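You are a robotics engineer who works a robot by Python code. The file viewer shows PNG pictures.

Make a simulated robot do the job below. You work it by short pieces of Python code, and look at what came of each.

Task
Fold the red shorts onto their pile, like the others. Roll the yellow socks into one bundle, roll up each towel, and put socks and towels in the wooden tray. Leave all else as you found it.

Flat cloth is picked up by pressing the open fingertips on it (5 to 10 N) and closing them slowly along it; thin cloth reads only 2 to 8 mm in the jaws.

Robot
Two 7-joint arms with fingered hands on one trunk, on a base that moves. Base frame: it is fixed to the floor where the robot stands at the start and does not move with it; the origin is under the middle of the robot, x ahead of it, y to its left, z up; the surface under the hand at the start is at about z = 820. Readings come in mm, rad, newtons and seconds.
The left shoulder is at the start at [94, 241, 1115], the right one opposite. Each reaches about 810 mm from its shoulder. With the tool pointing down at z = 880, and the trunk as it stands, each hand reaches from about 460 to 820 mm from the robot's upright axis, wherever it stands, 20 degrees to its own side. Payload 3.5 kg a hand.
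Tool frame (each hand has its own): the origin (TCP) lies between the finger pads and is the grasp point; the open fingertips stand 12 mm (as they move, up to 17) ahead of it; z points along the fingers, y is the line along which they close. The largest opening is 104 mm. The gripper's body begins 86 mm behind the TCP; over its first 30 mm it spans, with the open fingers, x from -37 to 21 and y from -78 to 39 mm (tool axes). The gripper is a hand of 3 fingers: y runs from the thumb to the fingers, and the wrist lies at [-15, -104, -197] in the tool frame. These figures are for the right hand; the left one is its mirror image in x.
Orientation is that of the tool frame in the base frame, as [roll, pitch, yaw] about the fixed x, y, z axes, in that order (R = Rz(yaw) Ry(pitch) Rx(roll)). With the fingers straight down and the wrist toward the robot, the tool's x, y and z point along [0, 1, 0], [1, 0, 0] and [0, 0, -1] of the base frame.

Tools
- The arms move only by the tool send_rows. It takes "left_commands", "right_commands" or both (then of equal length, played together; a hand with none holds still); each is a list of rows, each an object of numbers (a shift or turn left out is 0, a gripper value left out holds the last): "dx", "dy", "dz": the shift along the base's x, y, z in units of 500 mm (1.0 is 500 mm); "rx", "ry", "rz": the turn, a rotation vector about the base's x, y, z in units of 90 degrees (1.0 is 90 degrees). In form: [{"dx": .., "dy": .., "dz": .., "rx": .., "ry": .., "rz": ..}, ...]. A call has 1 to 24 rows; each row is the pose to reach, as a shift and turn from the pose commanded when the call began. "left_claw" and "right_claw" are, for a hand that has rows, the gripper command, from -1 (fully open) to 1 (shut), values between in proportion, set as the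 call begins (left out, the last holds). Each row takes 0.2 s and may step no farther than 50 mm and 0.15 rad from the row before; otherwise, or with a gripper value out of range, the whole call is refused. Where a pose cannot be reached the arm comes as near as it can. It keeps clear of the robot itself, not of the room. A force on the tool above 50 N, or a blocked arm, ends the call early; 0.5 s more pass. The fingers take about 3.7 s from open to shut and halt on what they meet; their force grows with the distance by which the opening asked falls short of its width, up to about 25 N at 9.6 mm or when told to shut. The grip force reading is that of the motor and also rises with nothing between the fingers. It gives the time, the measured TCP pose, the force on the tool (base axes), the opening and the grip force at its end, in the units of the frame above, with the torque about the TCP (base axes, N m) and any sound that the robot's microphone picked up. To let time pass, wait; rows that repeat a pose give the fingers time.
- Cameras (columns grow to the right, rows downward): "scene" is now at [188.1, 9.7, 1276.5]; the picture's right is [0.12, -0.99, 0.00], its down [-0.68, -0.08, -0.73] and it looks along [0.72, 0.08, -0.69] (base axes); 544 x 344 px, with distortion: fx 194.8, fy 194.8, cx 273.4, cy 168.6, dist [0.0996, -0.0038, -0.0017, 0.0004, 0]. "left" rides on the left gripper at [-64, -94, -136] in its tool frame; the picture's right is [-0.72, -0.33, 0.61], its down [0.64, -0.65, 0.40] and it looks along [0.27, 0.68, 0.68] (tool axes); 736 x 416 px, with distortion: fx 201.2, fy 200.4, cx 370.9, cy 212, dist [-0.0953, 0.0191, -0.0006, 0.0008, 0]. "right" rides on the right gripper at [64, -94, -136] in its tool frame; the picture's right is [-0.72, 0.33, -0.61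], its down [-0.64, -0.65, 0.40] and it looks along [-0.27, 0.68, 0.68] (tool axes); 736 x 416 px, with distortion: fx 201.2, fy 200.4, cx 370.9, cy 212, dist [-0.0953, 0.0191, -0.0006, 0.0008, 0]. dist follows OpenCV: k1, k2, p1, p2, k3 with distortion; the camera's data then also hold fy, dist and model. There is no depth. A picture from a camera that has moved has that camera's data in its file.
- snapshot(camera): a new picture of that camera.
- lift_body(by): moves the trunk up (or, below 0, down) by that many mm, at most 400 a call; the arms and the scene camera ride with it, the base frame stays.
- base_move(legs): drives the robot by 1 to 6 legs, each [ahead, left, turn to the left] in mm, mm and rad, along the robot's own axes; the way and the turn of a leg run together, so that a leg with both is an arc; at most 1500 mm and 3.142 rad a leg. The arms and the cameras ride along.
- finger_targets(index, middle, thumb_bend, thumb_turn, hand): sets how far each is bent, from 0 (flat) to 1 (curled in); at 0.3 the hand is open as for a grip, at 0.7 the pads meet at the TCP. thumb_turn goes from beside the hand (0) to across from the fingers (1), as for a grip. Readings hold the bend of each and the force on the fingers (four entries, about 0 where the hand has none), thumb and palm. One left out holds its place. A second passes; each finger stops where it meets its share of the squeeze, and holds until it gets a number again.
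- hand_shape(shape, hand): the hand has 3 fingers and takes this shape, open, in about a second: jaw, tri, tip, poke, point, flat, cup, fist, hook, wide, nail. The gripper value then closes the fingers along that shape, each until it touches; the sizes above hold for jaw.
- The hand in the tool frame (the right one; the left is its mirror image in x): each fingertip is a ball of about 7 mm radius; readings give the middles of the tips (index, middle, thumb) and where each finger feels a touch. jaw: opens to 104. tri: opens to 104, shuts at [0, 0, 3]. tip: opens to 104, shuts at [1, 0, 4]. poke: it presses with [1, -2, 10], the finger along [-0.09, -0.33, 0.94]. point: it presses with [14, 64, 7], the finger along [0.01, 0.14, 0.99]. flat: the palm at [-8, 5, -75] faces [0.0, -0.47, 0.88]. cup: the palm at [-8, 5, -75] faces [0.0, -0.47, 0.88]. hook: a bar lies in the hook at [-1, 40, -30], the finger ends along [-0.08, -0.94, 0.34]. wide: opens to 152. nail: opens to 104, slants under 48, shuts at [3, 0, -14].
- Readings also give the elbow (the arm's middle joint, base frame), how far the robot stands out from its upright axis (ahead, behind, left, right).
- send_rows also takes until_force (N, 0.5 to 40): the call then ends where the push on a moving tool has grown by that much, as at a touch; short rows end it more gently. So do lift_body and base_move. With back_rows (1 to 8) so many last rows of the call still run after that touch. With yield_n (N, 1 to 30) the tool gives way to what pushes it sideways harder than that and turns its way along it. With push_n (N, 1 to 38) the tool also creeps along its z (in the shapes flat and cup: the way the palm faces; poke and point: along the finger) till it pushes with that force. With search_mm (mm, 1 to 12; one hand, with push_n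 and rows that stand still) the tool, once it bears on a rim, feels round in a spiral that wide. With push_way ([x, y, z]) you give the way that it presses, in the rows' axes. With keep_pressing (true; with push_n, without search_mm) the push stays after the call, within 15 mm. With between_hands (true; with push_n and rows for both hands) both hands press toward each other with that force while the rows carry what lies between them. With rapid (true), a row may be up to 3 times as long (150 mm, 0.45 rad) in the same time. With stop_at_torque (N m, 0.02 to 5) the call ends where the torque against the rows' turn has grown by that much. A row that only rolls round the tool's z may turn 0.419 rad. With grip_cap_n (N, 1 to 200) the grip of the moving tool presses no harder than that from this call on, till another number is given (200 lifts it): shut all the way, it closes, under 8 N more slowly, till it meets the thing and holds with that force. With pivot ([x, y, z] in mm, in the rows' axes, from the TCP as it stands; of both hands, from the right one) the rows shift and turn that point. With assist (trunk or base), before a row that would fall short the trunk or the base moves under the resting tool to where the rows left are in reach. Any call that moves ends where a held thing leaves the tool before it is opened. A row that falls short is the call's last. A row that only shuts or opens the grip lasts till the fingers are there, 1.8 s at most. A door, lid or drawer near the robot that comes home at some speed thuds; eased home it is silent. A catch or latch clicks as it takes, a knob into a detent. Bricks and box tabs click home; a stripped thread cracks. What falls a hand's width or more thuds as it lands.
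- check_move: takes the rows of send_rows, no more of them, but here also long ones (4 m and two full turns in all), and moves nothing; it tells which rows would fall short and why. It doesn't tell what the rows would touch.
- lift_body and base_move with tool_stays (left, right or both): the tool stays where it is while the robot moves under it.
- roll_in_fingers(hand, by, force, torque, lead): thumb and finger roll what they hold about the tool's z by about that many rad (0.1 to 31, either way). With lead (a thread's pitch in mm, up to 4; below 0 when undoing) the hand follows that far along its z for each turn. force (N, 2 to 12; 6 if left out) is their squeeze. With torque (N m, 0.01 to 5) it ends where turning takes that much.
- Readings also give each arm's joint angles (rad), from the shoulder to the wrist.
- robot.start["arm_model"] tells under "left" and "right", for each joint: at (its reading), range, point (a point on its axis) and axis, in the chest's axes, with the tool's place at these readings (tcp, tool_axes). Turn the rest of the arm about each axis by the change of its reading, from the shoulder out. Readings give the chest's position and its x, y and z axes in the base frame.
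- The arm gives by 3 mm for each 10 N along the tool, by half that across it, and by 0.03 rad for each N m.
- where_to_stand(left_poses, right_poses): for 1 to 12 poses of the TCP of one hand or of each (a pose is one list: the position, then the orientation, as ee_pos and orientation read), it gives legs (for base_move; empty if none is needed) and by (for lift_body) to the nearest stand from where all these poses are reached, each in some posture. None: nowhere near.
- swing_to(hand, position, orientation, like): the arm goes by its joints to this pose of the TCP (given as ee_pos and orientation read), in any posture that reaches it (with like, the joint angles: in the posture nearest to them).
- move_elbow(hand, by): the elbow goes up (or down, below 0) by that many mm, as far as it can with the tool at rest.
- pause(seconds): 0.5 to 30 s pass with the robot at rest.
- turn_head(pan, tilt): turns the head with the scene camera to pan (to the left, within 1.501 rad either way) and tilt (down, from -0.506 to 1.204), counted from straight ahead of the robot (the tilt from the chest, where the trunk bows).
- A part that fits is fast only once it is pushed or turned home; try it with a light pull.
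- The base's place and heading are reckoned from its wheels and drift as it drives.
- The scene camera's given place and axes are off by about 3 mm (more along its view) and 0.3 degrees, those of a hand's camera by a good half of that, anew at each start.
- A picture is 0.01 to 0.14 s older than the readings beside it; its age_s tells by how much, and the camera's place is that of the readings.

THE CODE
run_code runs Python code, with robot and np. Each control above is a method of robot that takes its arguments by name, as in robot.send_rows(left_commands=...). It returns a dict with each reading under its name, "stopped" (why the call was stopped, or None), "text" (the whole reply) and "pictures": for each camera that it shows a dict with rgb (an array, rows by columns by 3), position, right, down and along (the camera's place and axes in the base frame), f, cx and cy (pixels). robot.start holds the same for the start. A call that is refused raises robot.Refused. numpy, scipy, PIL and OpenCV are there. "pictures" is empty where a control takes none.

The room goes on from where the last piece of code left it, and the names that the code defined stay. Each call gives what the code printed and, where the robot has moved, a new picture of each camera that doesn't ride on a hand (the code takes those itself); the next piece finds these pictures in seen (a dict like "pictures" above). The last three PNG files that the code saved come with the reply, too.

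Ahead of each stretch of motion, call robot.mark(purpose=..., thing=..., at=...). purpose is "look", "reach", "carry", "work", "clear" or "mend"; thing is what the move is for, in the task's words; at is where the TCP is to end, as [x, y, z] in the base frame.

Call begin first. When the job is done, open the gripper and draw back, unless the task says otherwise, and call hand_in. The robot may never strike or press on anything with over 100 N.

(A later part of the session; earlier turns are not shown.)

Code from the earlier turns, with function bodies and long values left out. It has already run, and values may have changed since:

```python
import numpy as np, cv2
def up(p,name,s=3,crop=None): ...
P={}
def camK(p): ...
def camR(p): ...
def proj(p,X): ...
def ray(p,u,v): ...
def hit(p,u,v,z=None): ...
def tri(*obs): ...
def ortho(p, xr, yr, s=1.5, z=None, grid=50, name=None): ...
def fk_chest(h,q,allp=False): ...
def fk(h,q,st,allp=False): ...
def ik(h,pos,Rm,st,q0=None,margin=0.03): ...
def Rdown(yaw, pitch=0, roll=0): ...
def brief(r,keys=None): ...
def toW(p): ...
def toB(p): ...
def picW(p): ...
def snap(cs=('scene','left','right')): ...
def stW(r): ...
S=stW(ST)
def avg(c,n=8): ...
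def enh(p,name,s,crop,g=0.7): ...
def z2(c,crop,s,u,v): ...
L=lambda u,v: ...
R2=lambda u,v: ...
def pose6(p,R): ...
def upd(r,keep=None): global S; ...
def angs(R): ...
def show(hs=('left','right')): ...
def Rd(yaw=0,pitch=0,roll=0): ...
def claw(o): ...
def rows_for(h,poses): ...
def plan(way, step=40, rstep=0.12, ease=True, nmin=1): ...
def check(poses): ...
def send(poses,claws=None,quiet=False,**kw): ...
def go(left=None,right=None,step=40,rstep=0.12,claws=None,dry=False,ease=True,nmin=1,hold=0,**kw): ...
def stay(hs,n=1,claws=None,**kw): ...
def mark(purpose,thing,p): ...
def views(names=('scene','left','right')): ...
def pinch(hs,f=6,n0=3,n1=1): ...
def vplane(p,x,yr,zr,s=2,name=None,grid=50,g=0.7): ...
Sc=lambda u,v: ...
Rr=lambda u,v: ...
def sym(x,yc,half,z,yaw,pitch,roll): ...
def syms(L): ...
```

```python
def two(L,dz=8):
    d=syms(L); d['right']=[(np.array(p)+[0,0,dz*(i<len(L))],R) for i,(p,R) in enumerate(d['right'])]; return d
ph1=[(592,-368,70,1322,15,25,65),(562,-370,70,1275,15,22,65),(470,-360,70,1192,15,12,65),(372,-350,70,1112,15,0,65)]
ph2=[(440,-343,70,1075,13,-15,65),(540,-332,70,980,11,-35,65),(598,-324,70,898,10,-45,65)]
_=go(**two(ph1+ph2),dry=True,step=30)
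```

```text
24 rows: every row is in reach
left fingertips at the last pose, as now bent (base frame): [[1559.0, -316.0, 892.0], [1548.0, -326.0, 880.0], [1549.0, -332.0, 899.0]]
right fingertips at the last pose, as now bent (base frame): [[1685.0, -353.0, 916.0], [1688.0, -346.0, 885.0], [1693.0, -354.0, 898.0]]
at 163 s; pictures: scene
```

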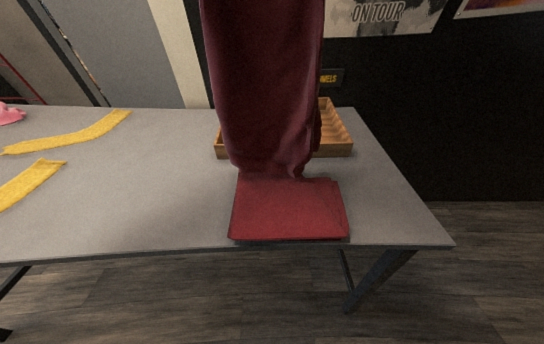

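```python
mark('work','the red shorts',[372,-280,1112])
go(**two(ph1),step=25)
views()
```

```text
t 167.1 stopped None base [-4.3510e+01 -3.3953e+02 -1.0000e-02] chest [  29. -339. 1119.] {}
  left [ 371.8 -279.7 1112.6] ypr [-15.   0. -65.] F [ 1.1 -2.5 -1.1] open 2.6 grip 25.0 ff [0.1, 0.1, 0.0, 0.0, 0.0, 0.1]
  right [ 371.6 -419.7 1120.2] ypr [15.  0. 65.] F [ 2.8 -0.4 -0.2] open 2.4 grip 25.3 ff [0.0, 0.1, 0.0, 0.1, 0.0, 0.0]
  >> left joints allow a turn about the tool's z of: [4.014, -2.618]
  >> right joints allow a turn about the tool's z of: [2.618, -0.175]
at 167 s; pictures: scene, o1.png, o2.png, o3.png
```

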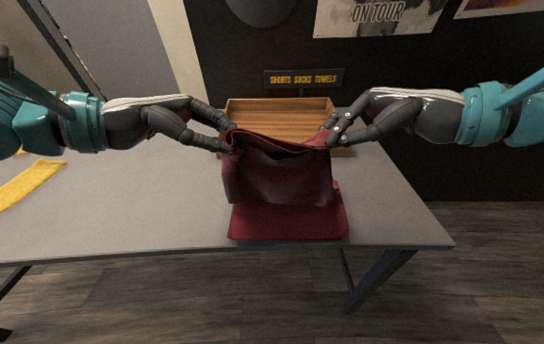

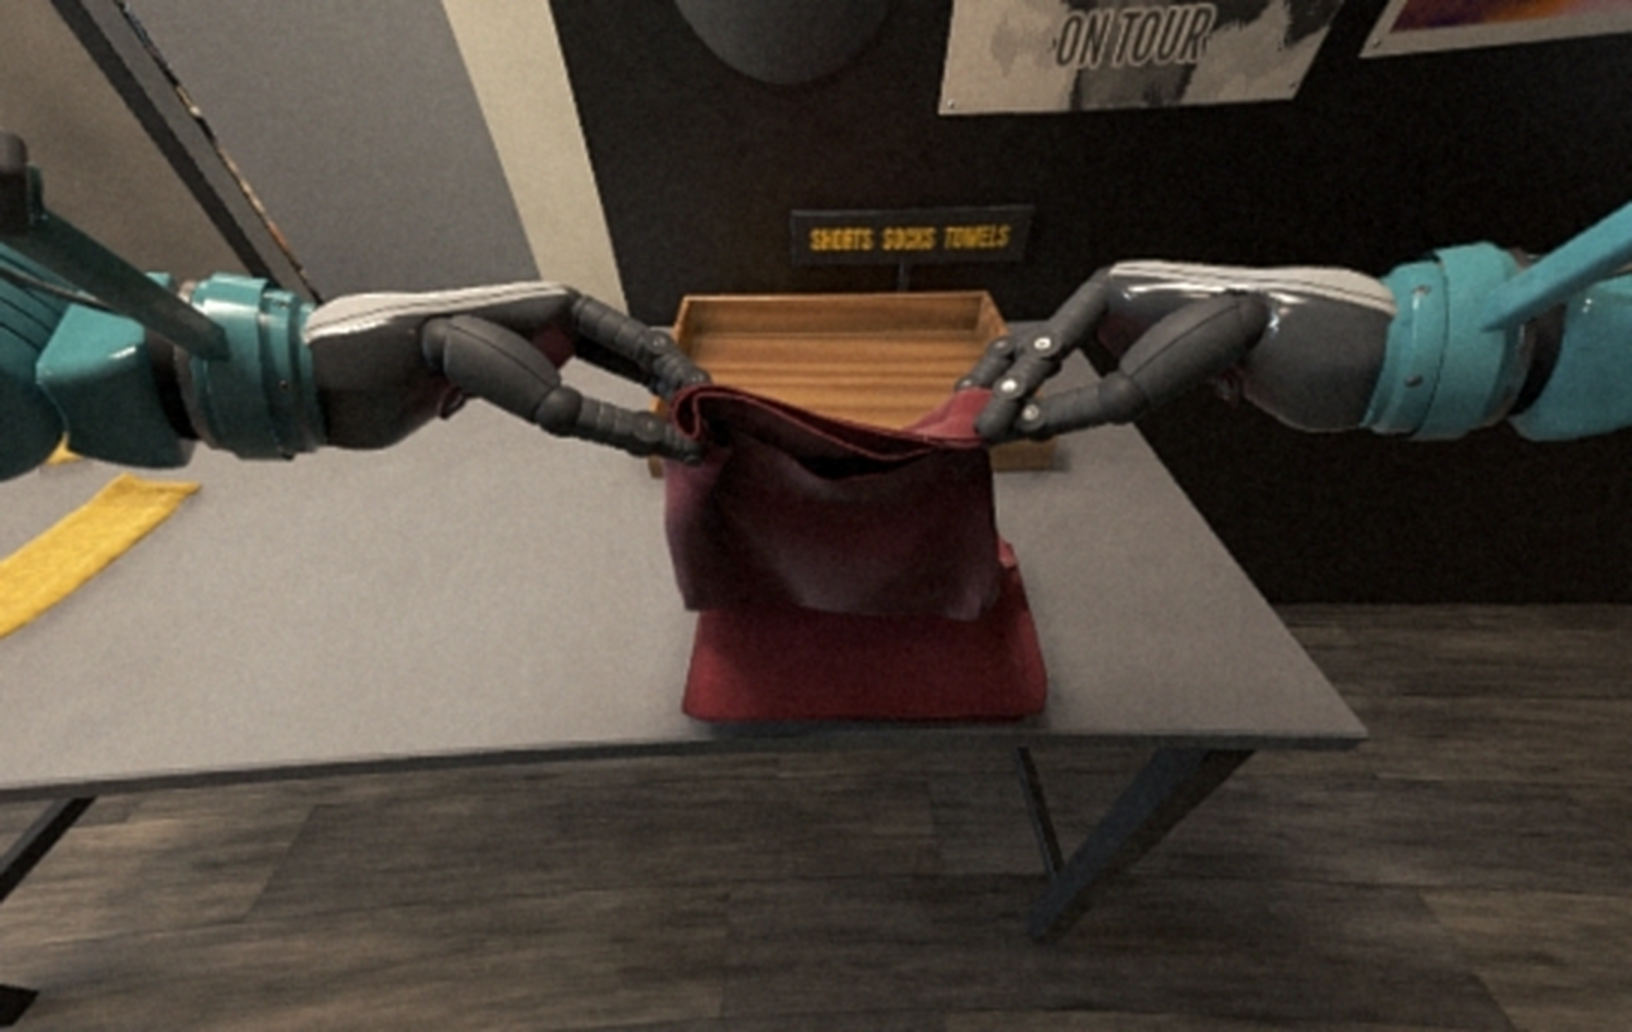

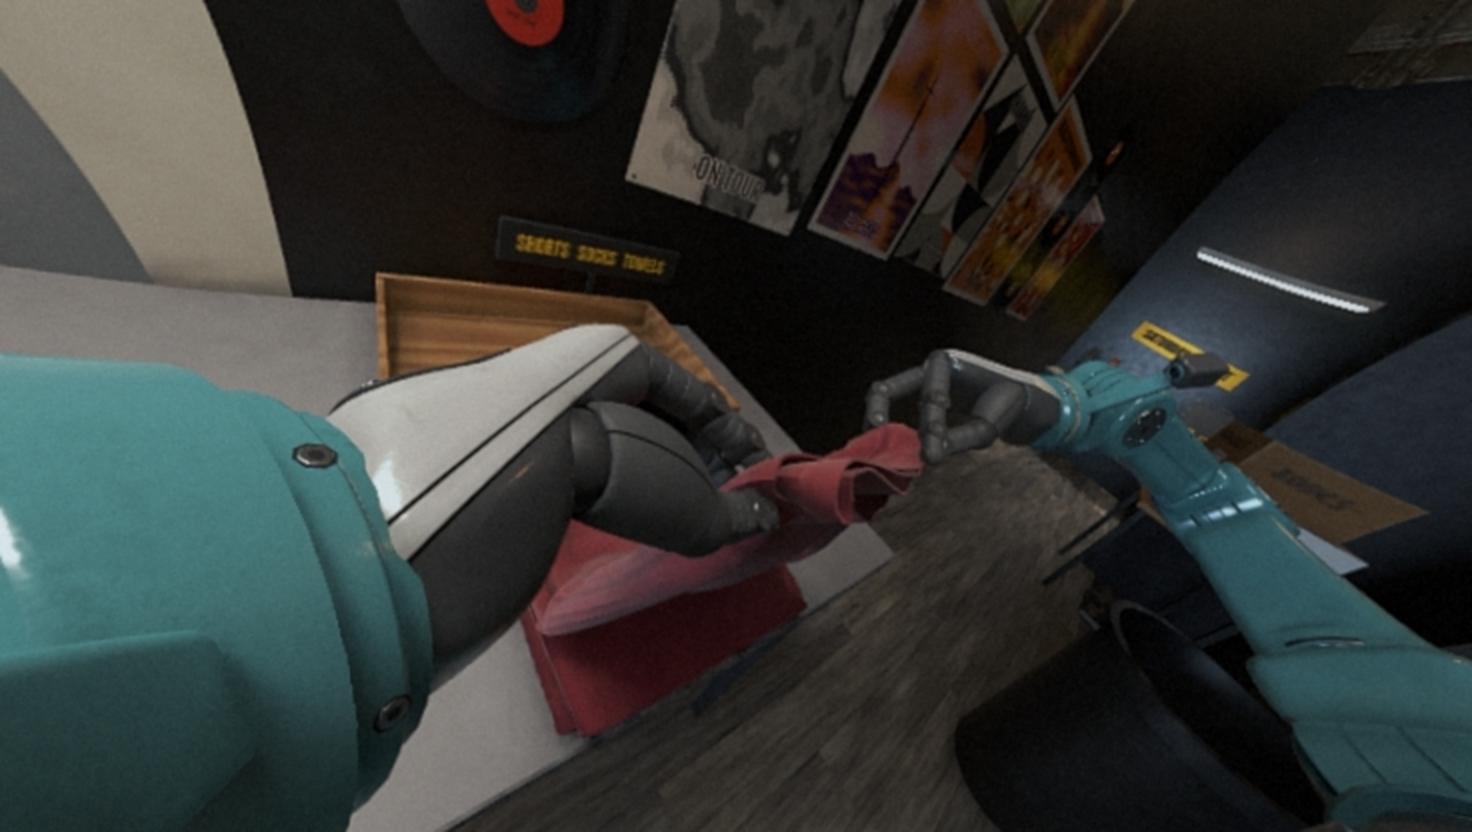

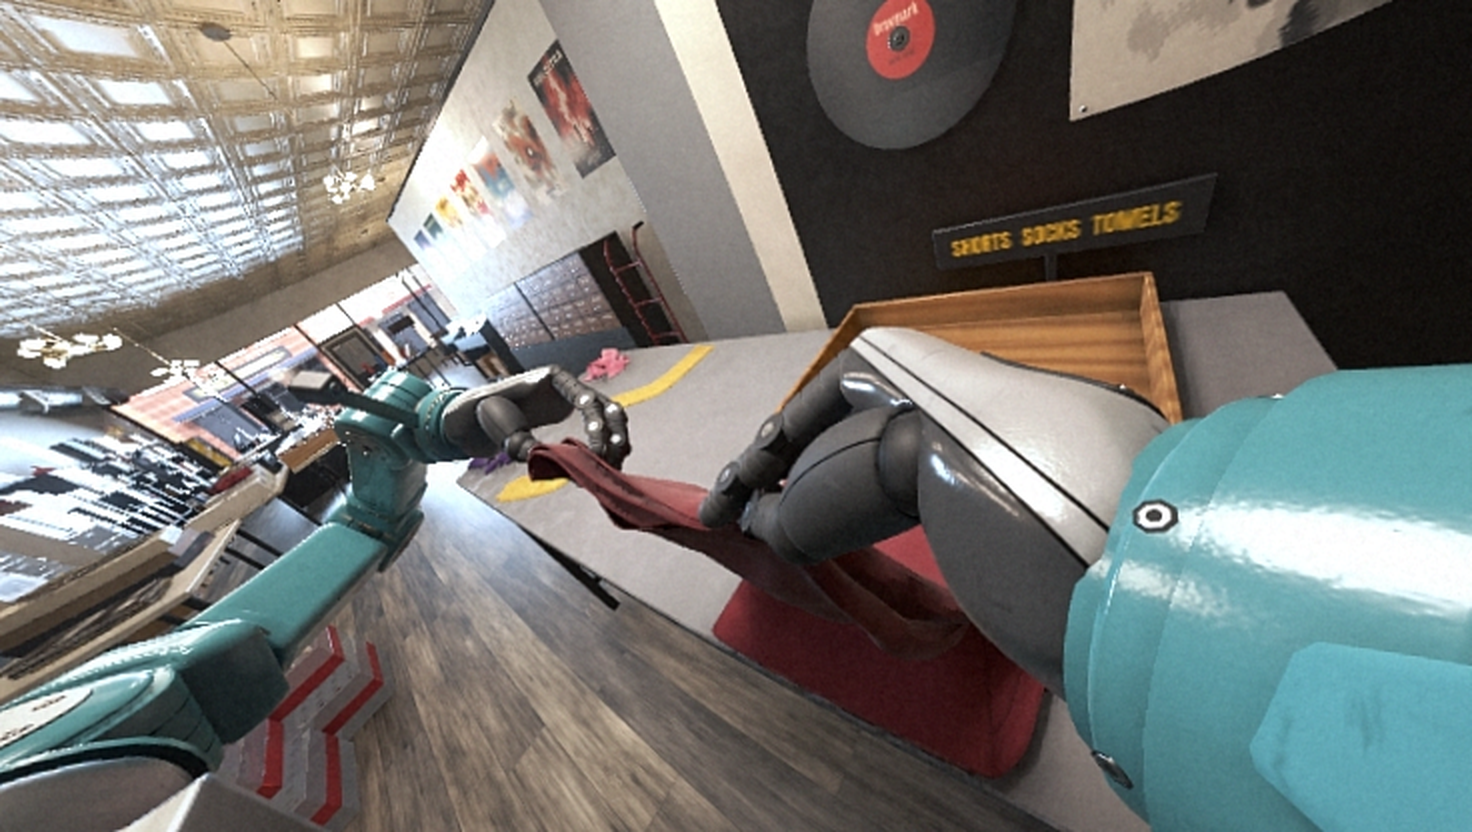

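```python
s3=lambda u,v:(P['scene'],(u+.5)/3-.5,(v+.5)/3-.5); l2=lambda u,v:(P['left'],(u+.5)/2-.5,(v+.5)/2-.5); r2=lambda u,v:(P['right'],(u+.5)/2-.5,(v+.5)/2-.5)
print(tri(s3(688,608),l2(543,630)),tri(s3(985,617),r2(905,657)))
print('pile corners',tri(s3(687,712),l2(572,730)),tri(s3(1040,712),r2(995,775)))
P['scene']=avg('scene',4); P['right']=avg('right',4); P['left']=avg('left',4)
enh(P['scene'],'o1.png',9,(210,110,360,250),0.5); enh(P['right'],'o2.png',6,(340,230,560,400),0.5); enh(P['left'],'o3.png',7,(240,220,430,380),0.5)
```

```text
(array([ 444.3, -232.3,  885.1]), [0.9, 0.9]) (array([ 399.3, -458. ,  932.1]), [1.0, 1.0])
pile corners (array([ 375.4, -237.4,  844.8]), [1.3, 1.3]) (array([ 378.2, -516.3,  833.6]), [2.0, 2.0])
scene noise 2.434658928978568
right noise 3.1056973766722407
left noise 2.093296012750836
at 167 s; pictures: o1.png, o2.png, o3.png
```

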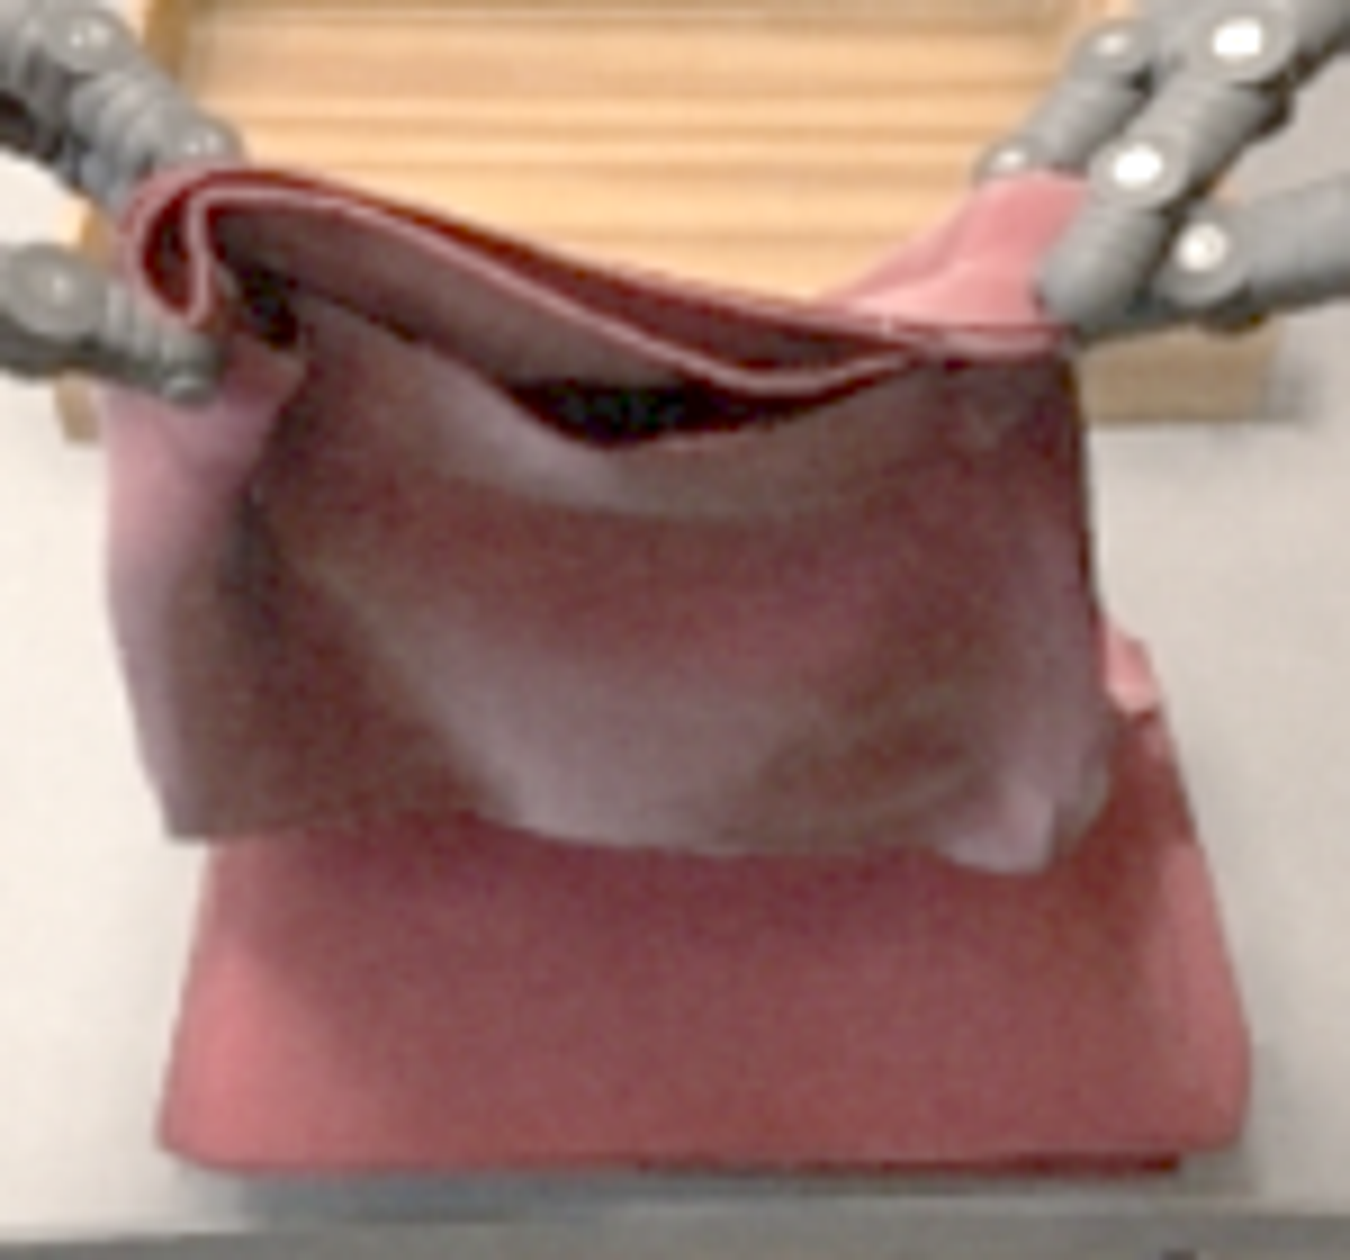

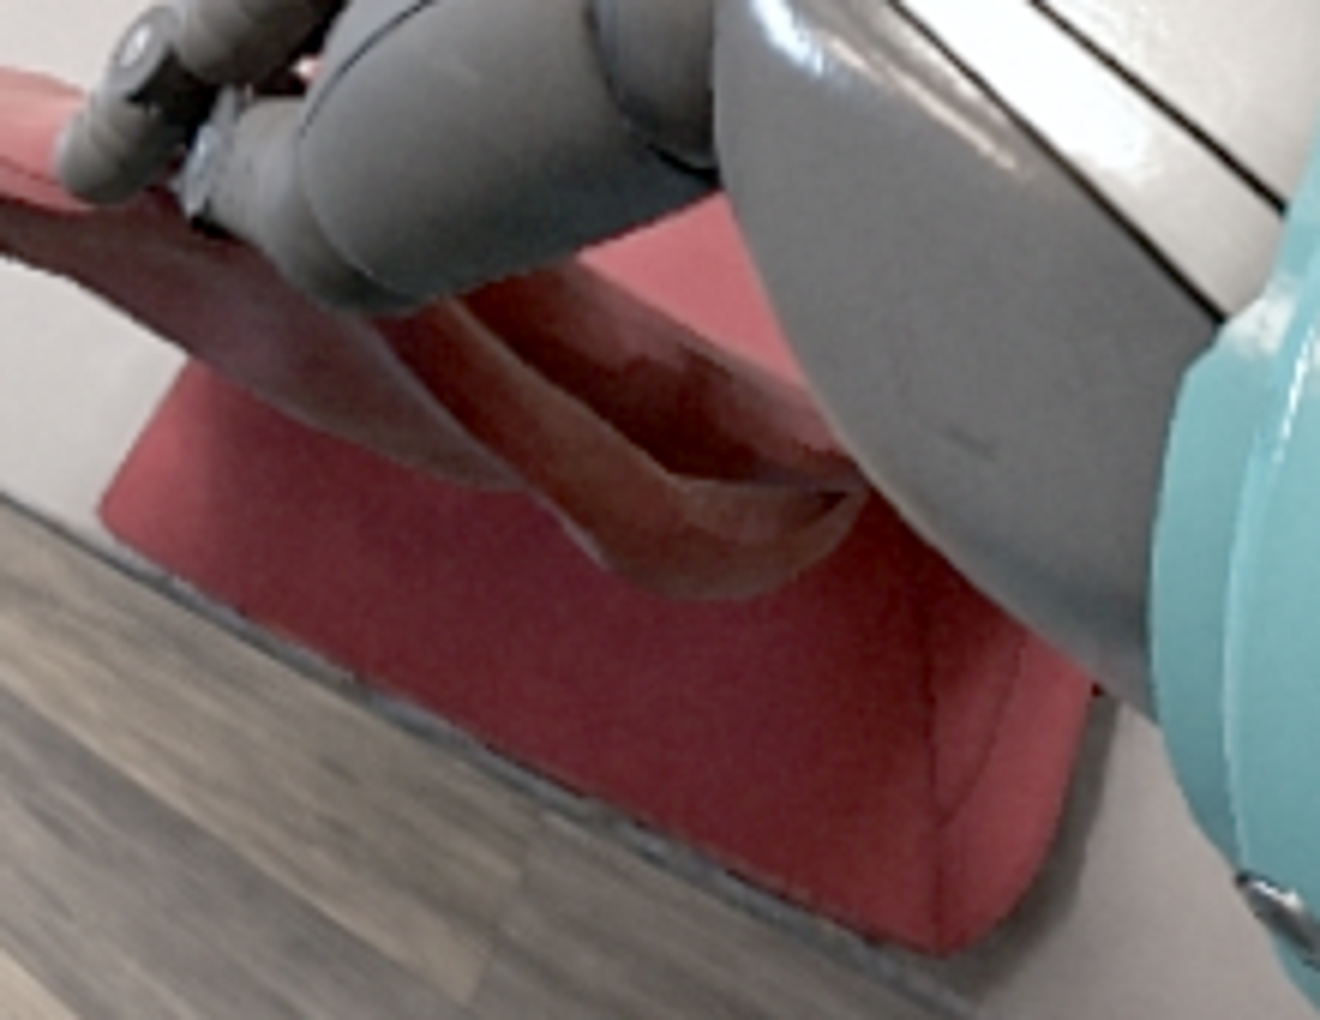

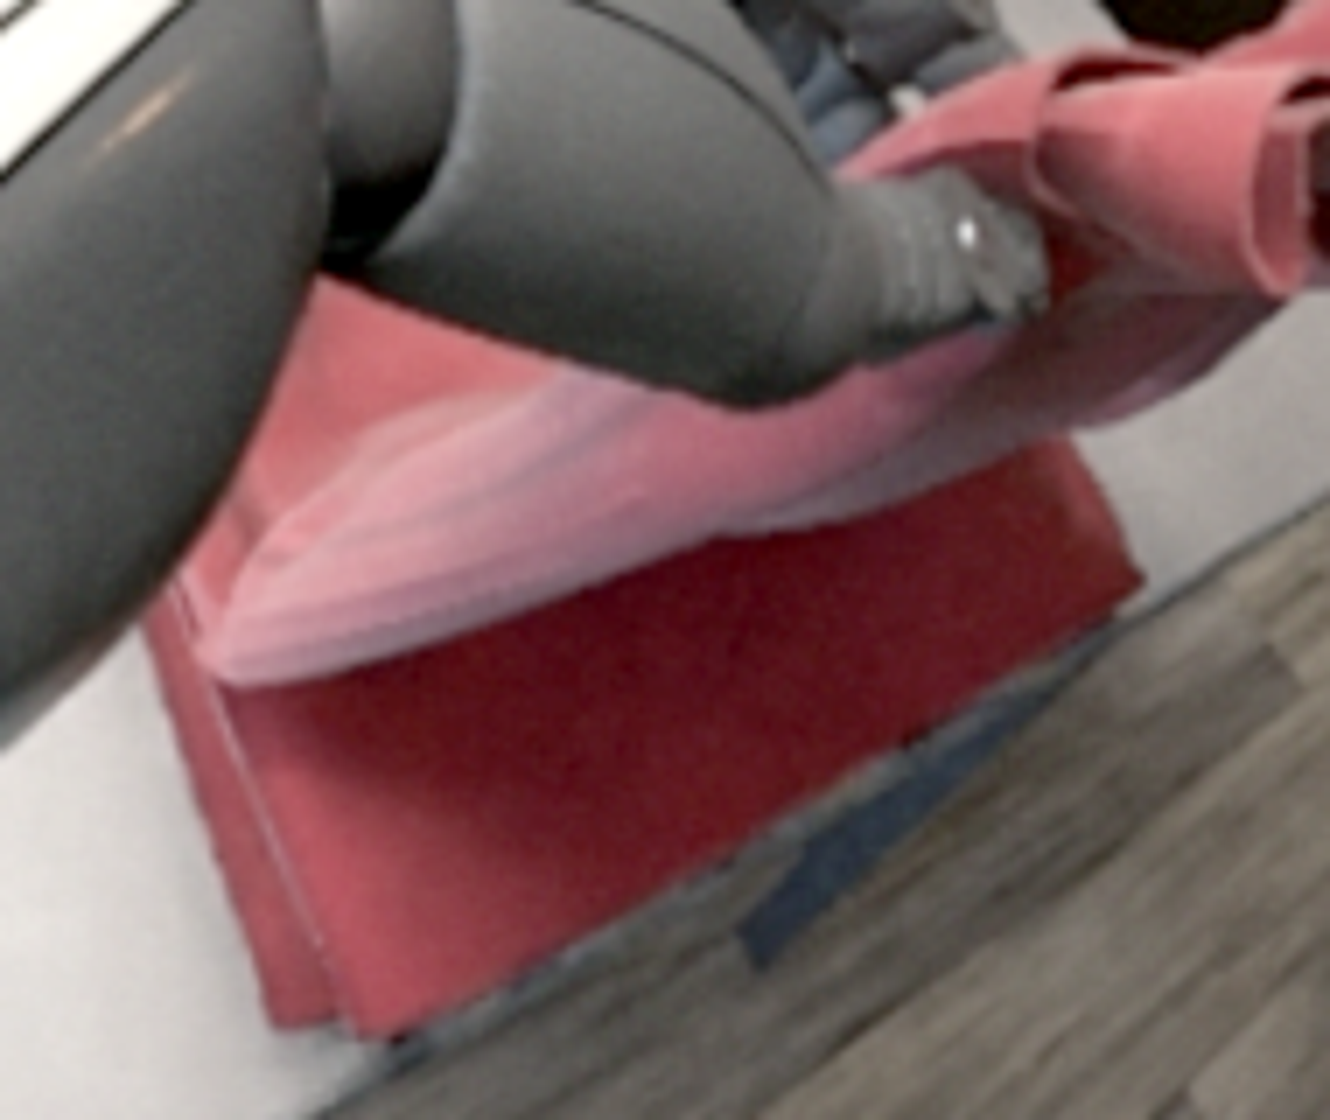

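```python
ph2=[(346,-350,70,1085,15,-3,65),(405,-346,70,1062,14,-13,65),(505,-338,70,1015,12,-28,65),(568,-330,70,945,11,-40,65),(592,-326,70,902,10,-45,65)]
d=two(ph2,dz=4); d['right'][-1]=(np.array([600,-396,902.]),d['right'][-1][1])
mark('work','the red shorts',[592,-256,902])
go(**d,step=25,dry=True)
go(**d,step=25)
views()
ortho(P['scene'],(330,760),(-620,-100),2.2,name='o1.png',z=865,grid=50)
```

```text
16 rows: every row is in reach
left fingertips at the last pose, as now bent (base frame): [[1560.0, -323.0, 897.0], [1549.0, -332.0, 884.0], [1547.0, -339.0, 903.0]]
right fingertips at the last pose, as now bent (base frame): [[1687.0, -352.0, 912.0], [1690.0, -344.0, 881.0], [1696.0, -353.0, 894.0]]
t 170.9 stopped None base [-4.3510e+01 -3.3953e+02 -1.0000e-02] chest [  29. -339. 1120.] {}
  left [ 591.7 -255.2  902.5] ypr [-10. -45. -65.] F [-0.3 -2.4  0.8] open 2.4 grip 25.0 ff [0.1, 0.0, 0.1, 0.2, 0.0, 0.0]
  right [ 599.7 -395.   902.5] ypr [ 10. -45.  65.] F [ 2.4 -0.5  1.2] open 2.4 grip 25.3 ff [0.0, 0.0, 0.0, 0.1, 0.0, 0.0]
  >> left joints allow a turn about the tool's z of: [1.047, -0.349]
  >> right joints allow a turn about the tool's z of: [0.175, -0.873]
at 171 s; pictures: scene, o2.png, o3.png, o1.png
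```

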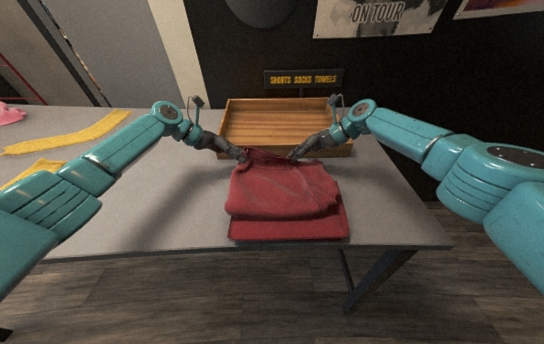

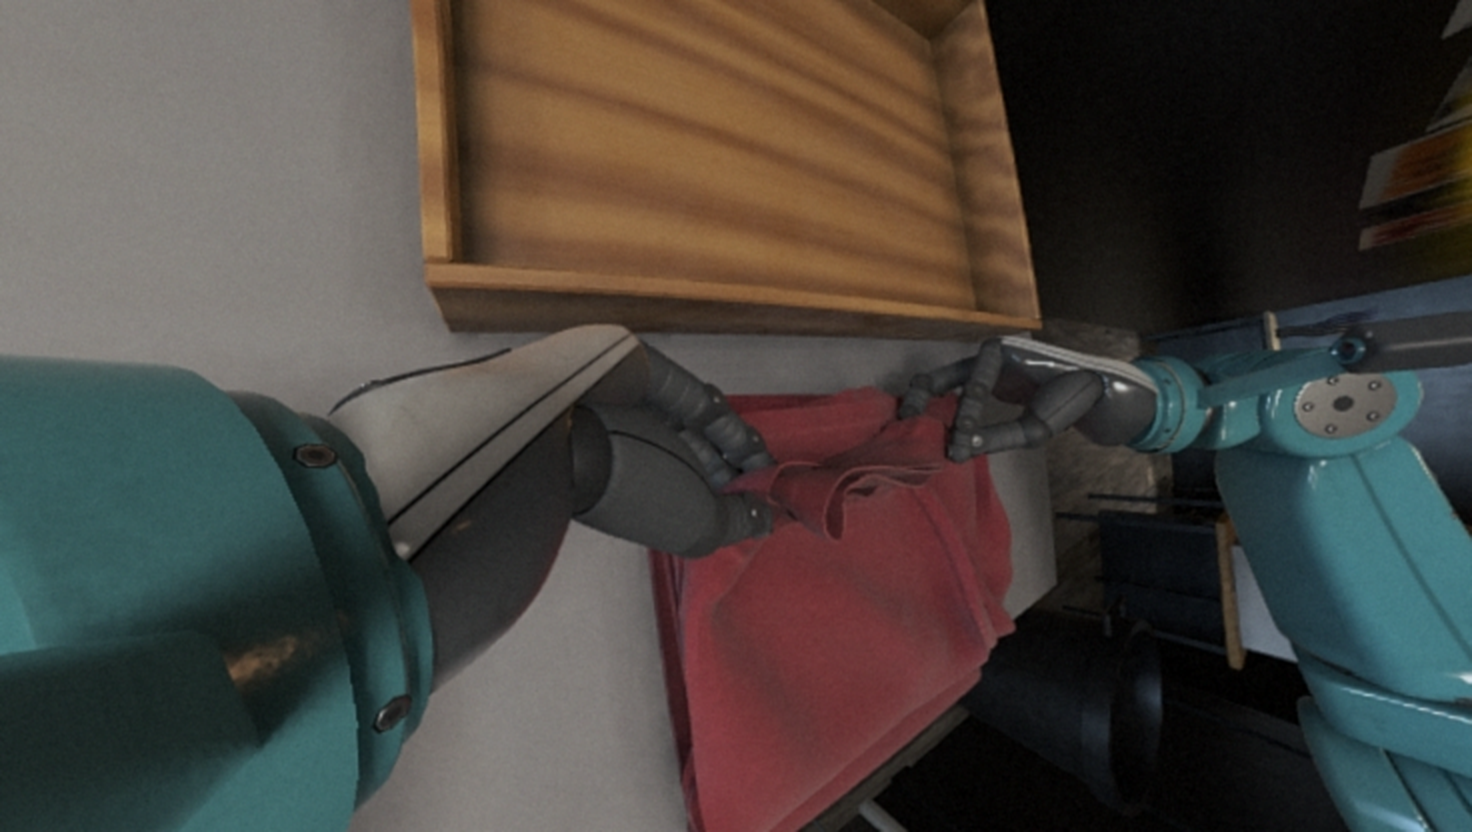

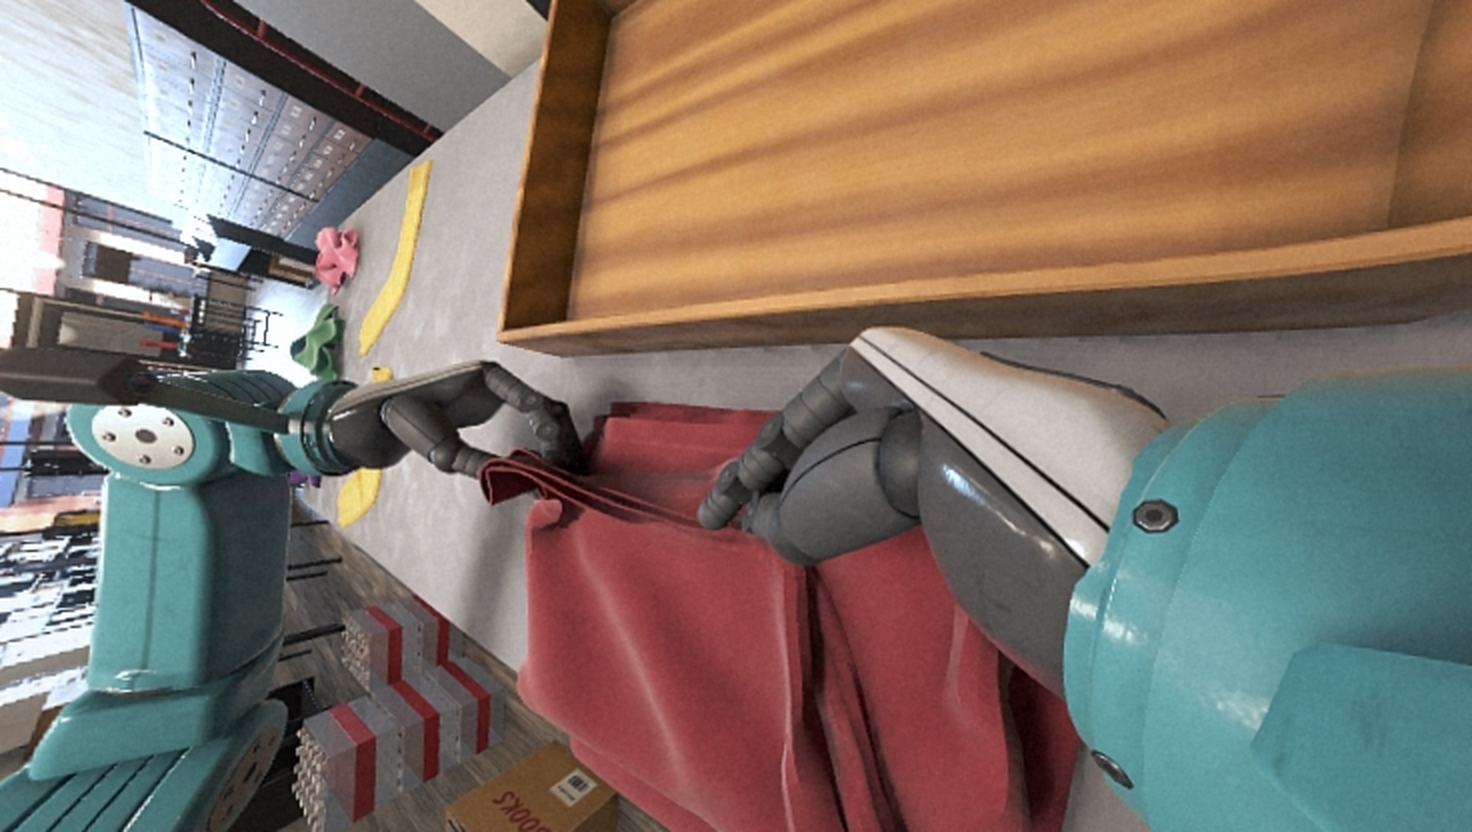

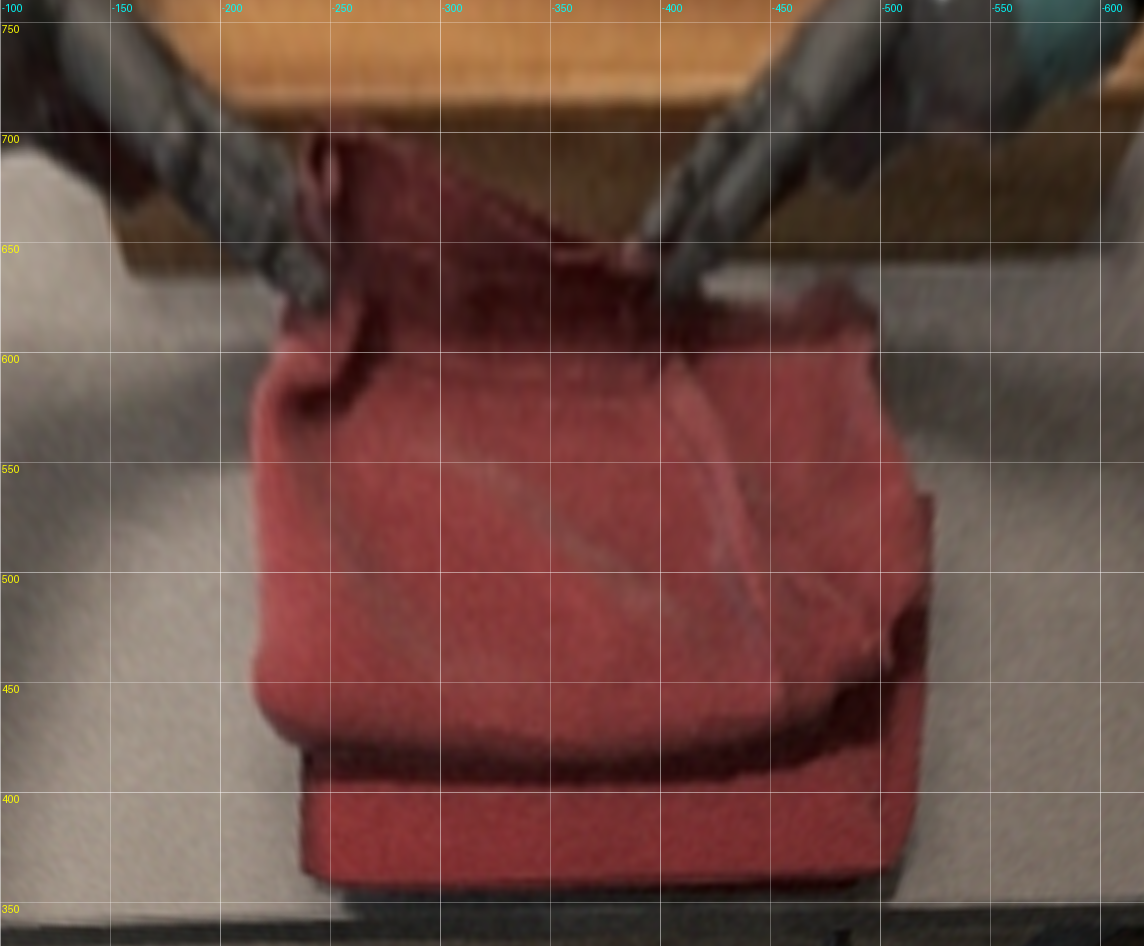

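```python
ph=[(560,-330,70,955,11,-38,65),(470,-340,70,1035,13,-22,65),(370,-355,70,1072,15,-5,65),(298,-366,70,1066,18,0,62)]
print(check(plan(two(ph,4),25)))
```

```text
left hand would fall short: row 15, 16 (row 15: joint 4 at its end (1 is at the shoulder); short by 20.0 mm and 0.035 rad; the last pose is in reach with the trunk moved by 100.0 mm; with assist the robot looks for a place from which the rows are in reach)
right hand would fall short: row 15, 16 (row 15: joint 4 at its end (1 is at the shoulder); short by 8.0 mm and 0.017 rad; the last pose is in reach with the trunk moved by 100.0 mm; with assist the robot looks for a place from which the rows are in reach)
left fingertips at the last pose, as now bent (base frame): [[1551.0, -624.0, 1071.0], [1545.0, -617.0, 1054.0], [1536.0, -634.0, 1060.0]]
right fingertips at the last pose, as now bent (base frame): [[1677.0, -663.0, 1075.0], [1677.0, -635.0, 1059.0], [1684.0, -648.0, 1062.0]]
at 171 s; pictures: scene
```

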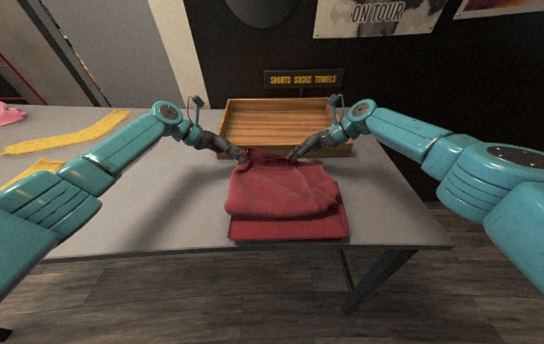

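```python
ph=[(560,-330,70,955,11,-38,65),(470,-340,70,1035,15,-25,65),(370,-355,70,1072,25,-20,62),(298,-366,70,1066,35,-20,58)]
t=check(plan(two(ph,4),25)); print(t)
if 'short' not in t:
    mark('mend','the red shorts',[298,-296,1066])
    go(**two(ph,4),step=28)
    views(); ortho(P['scene'],(330,760),(-620,-100),2.2,name='o1.png',z=865,grid=50)
```

```text
every row is in reach
left fingertips at the last pose, as now bent (base frame): [[1553.0, -627.0, 1067.0], [1544.0, -622.0, 1050.0], [1533.0, -634.0, 1062.0]]
right fingertips at the last pose, as now bent (base frame): [[1679.0, -661.0, 1078.0], [1675.0, -640.0, 1054.0], [1684.0, -649.0, 1061.0]]
t 174.3 stopped None base [-4.3410e+01 -3.3952e+02 -1.0000e-02] chest [  29. -339. 1121.] {}
  left [ 297.4 -296.  1066.5] ypr [-35. -20. -58.] F [ 0.9 -2.4  0.3] open 2.6 grip 25.3 ff [0.1, 0.1, 0.0, 0.0, 0.1, 0.0]
  right [ 297.8 -435.5 1069.7] ypr [ 35. -20.  58.] F [ 1.9  1.3 -0.7] open 2.4 grip 24.8 ff [0.0, 0.0, 0.0, 0.0, 0.0, 0.0]
  >> left joints allow a turn about the tool's z of: [3.665, -2.443]
  >> right joints allow a turn about the tool's z of: [2.443, -2.793]
at 175 s; pictures: scene, o2.png, o3.png, o1.png
```

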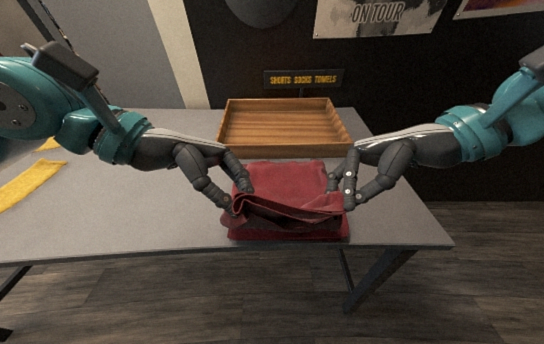

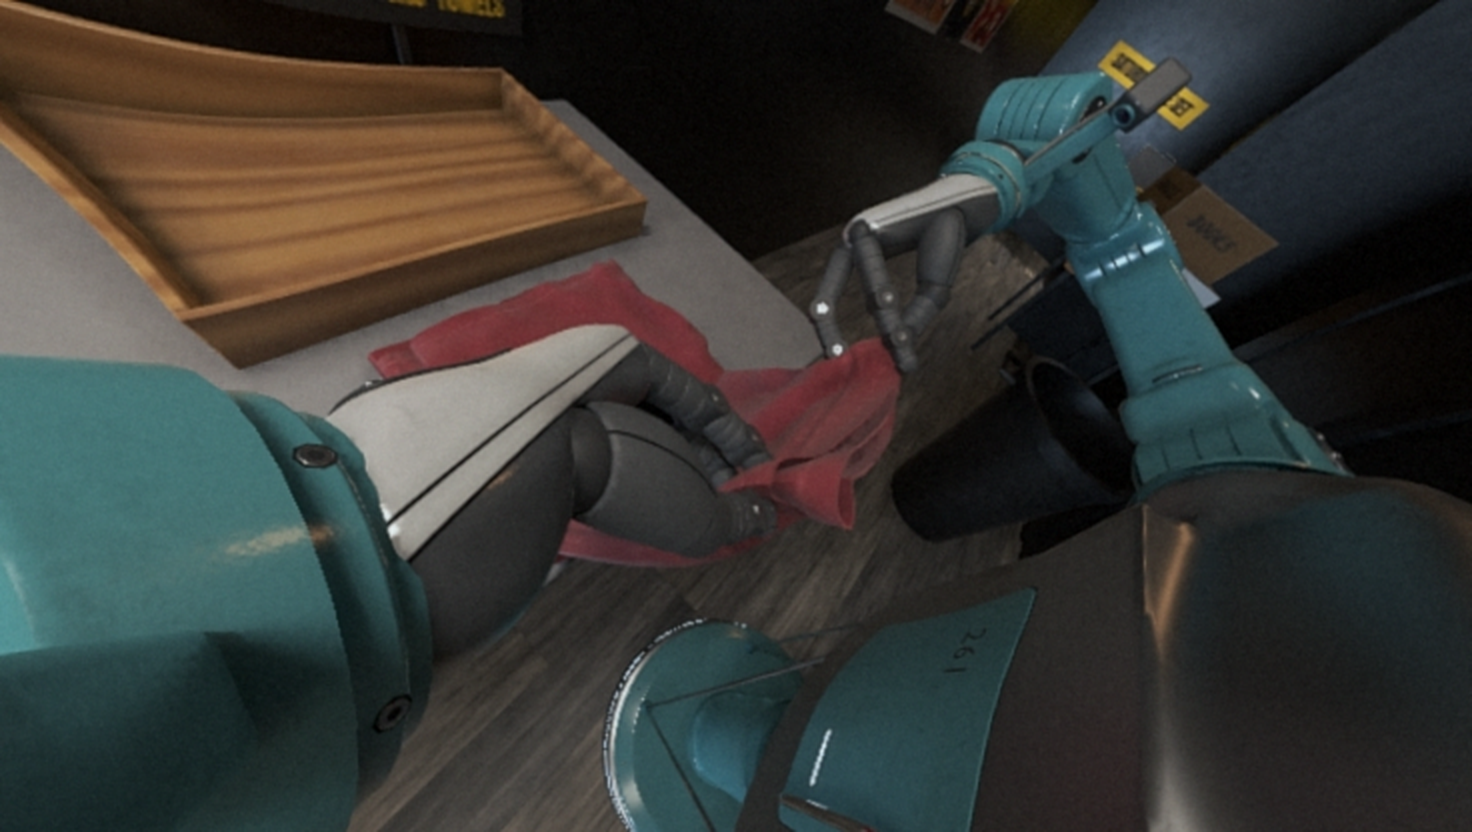

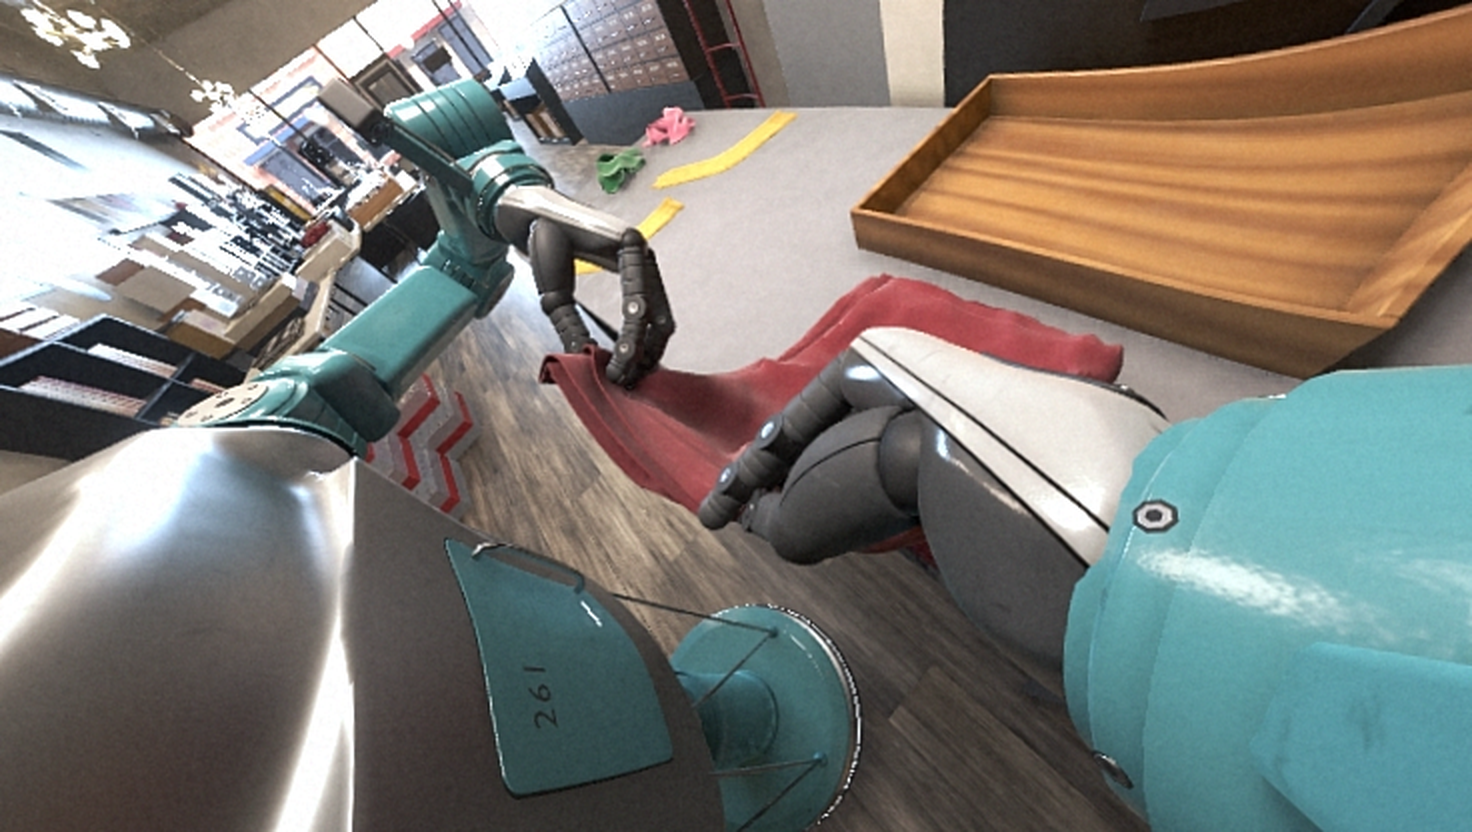

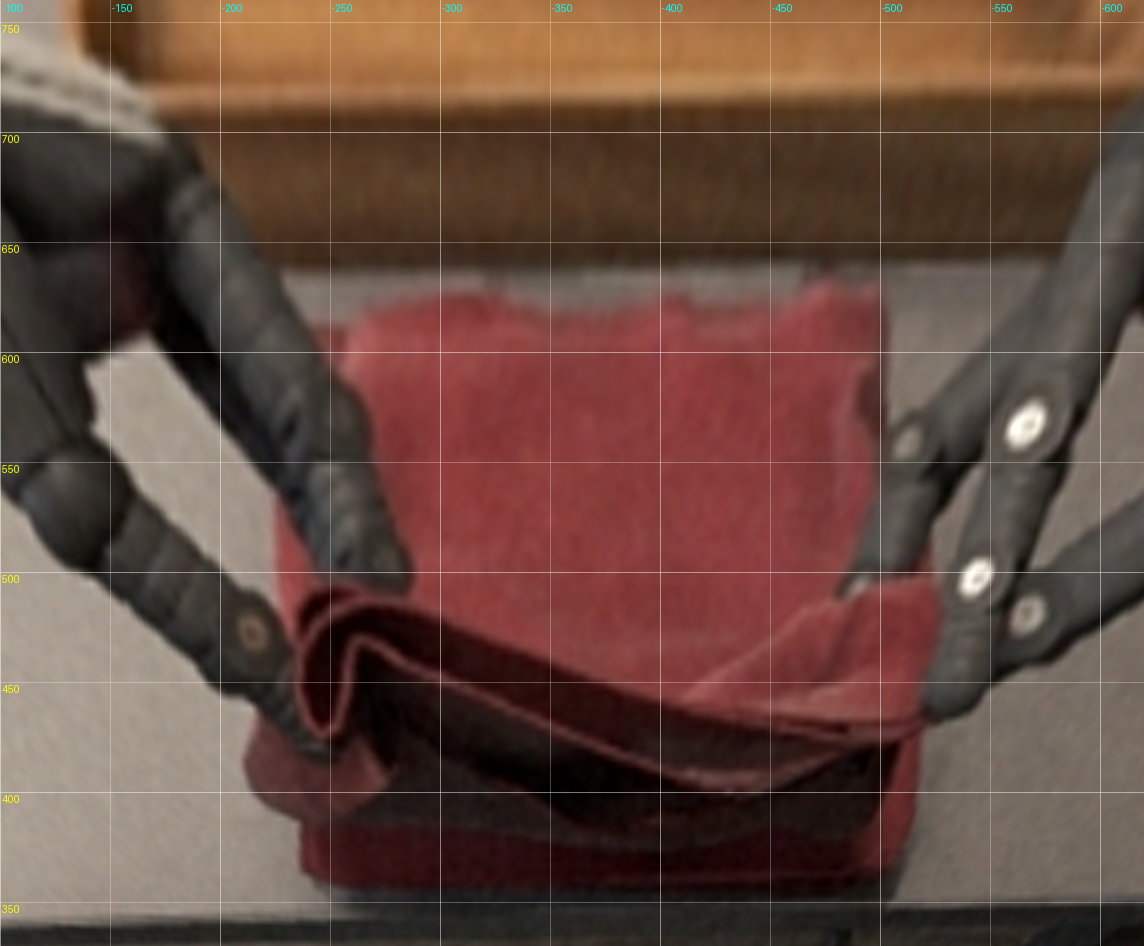

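```python
go(**two([(298,-366,70,1130,35,-20,58)],4),step=18)
snap(); ortho(P['scene'],(330,760),(-620,-100),2.2,name='o1.png',z=865,grid=50); ortho(P['left'],(330,760),(-620,-100),2.2,name='o2.png',z=865,grid=50);ortho(P['right'],(330,760),(-620,-100),2.2,name='o3.png',z=865,grid=50)
```

```text
t 176.0 stopped None base [-4.3410e+01 -3.3952e+02 -1.0000e-02] chest [  29. -339. 1119.] {}
  left [ 297.6 -295.7 1130.5] ypr [-35. -20. -58.] F [ 0.8 -2.9  0.6] open 2.4 grip 24.5 ff [0.0, 0.0, 0.0, 0.0, 0.0, 0.1]
  right [ 297.5 -435.4 1134. ] ypr [ 35. -20.  58.] F [ 1.4  1.4 -1.3] open 2.4 grip 24.6 ff [0.1, 0.0, 0.1, 0.0, 0.1, 0.1]
  >> left joints allow a turn about the tool's z of: [2.967, -2.269]
  >> right joints allow a turn about the tool's z of: [2.094, -2.793]
at 176 s; pictures: scene, o1.png, o2.png, o3.png
```

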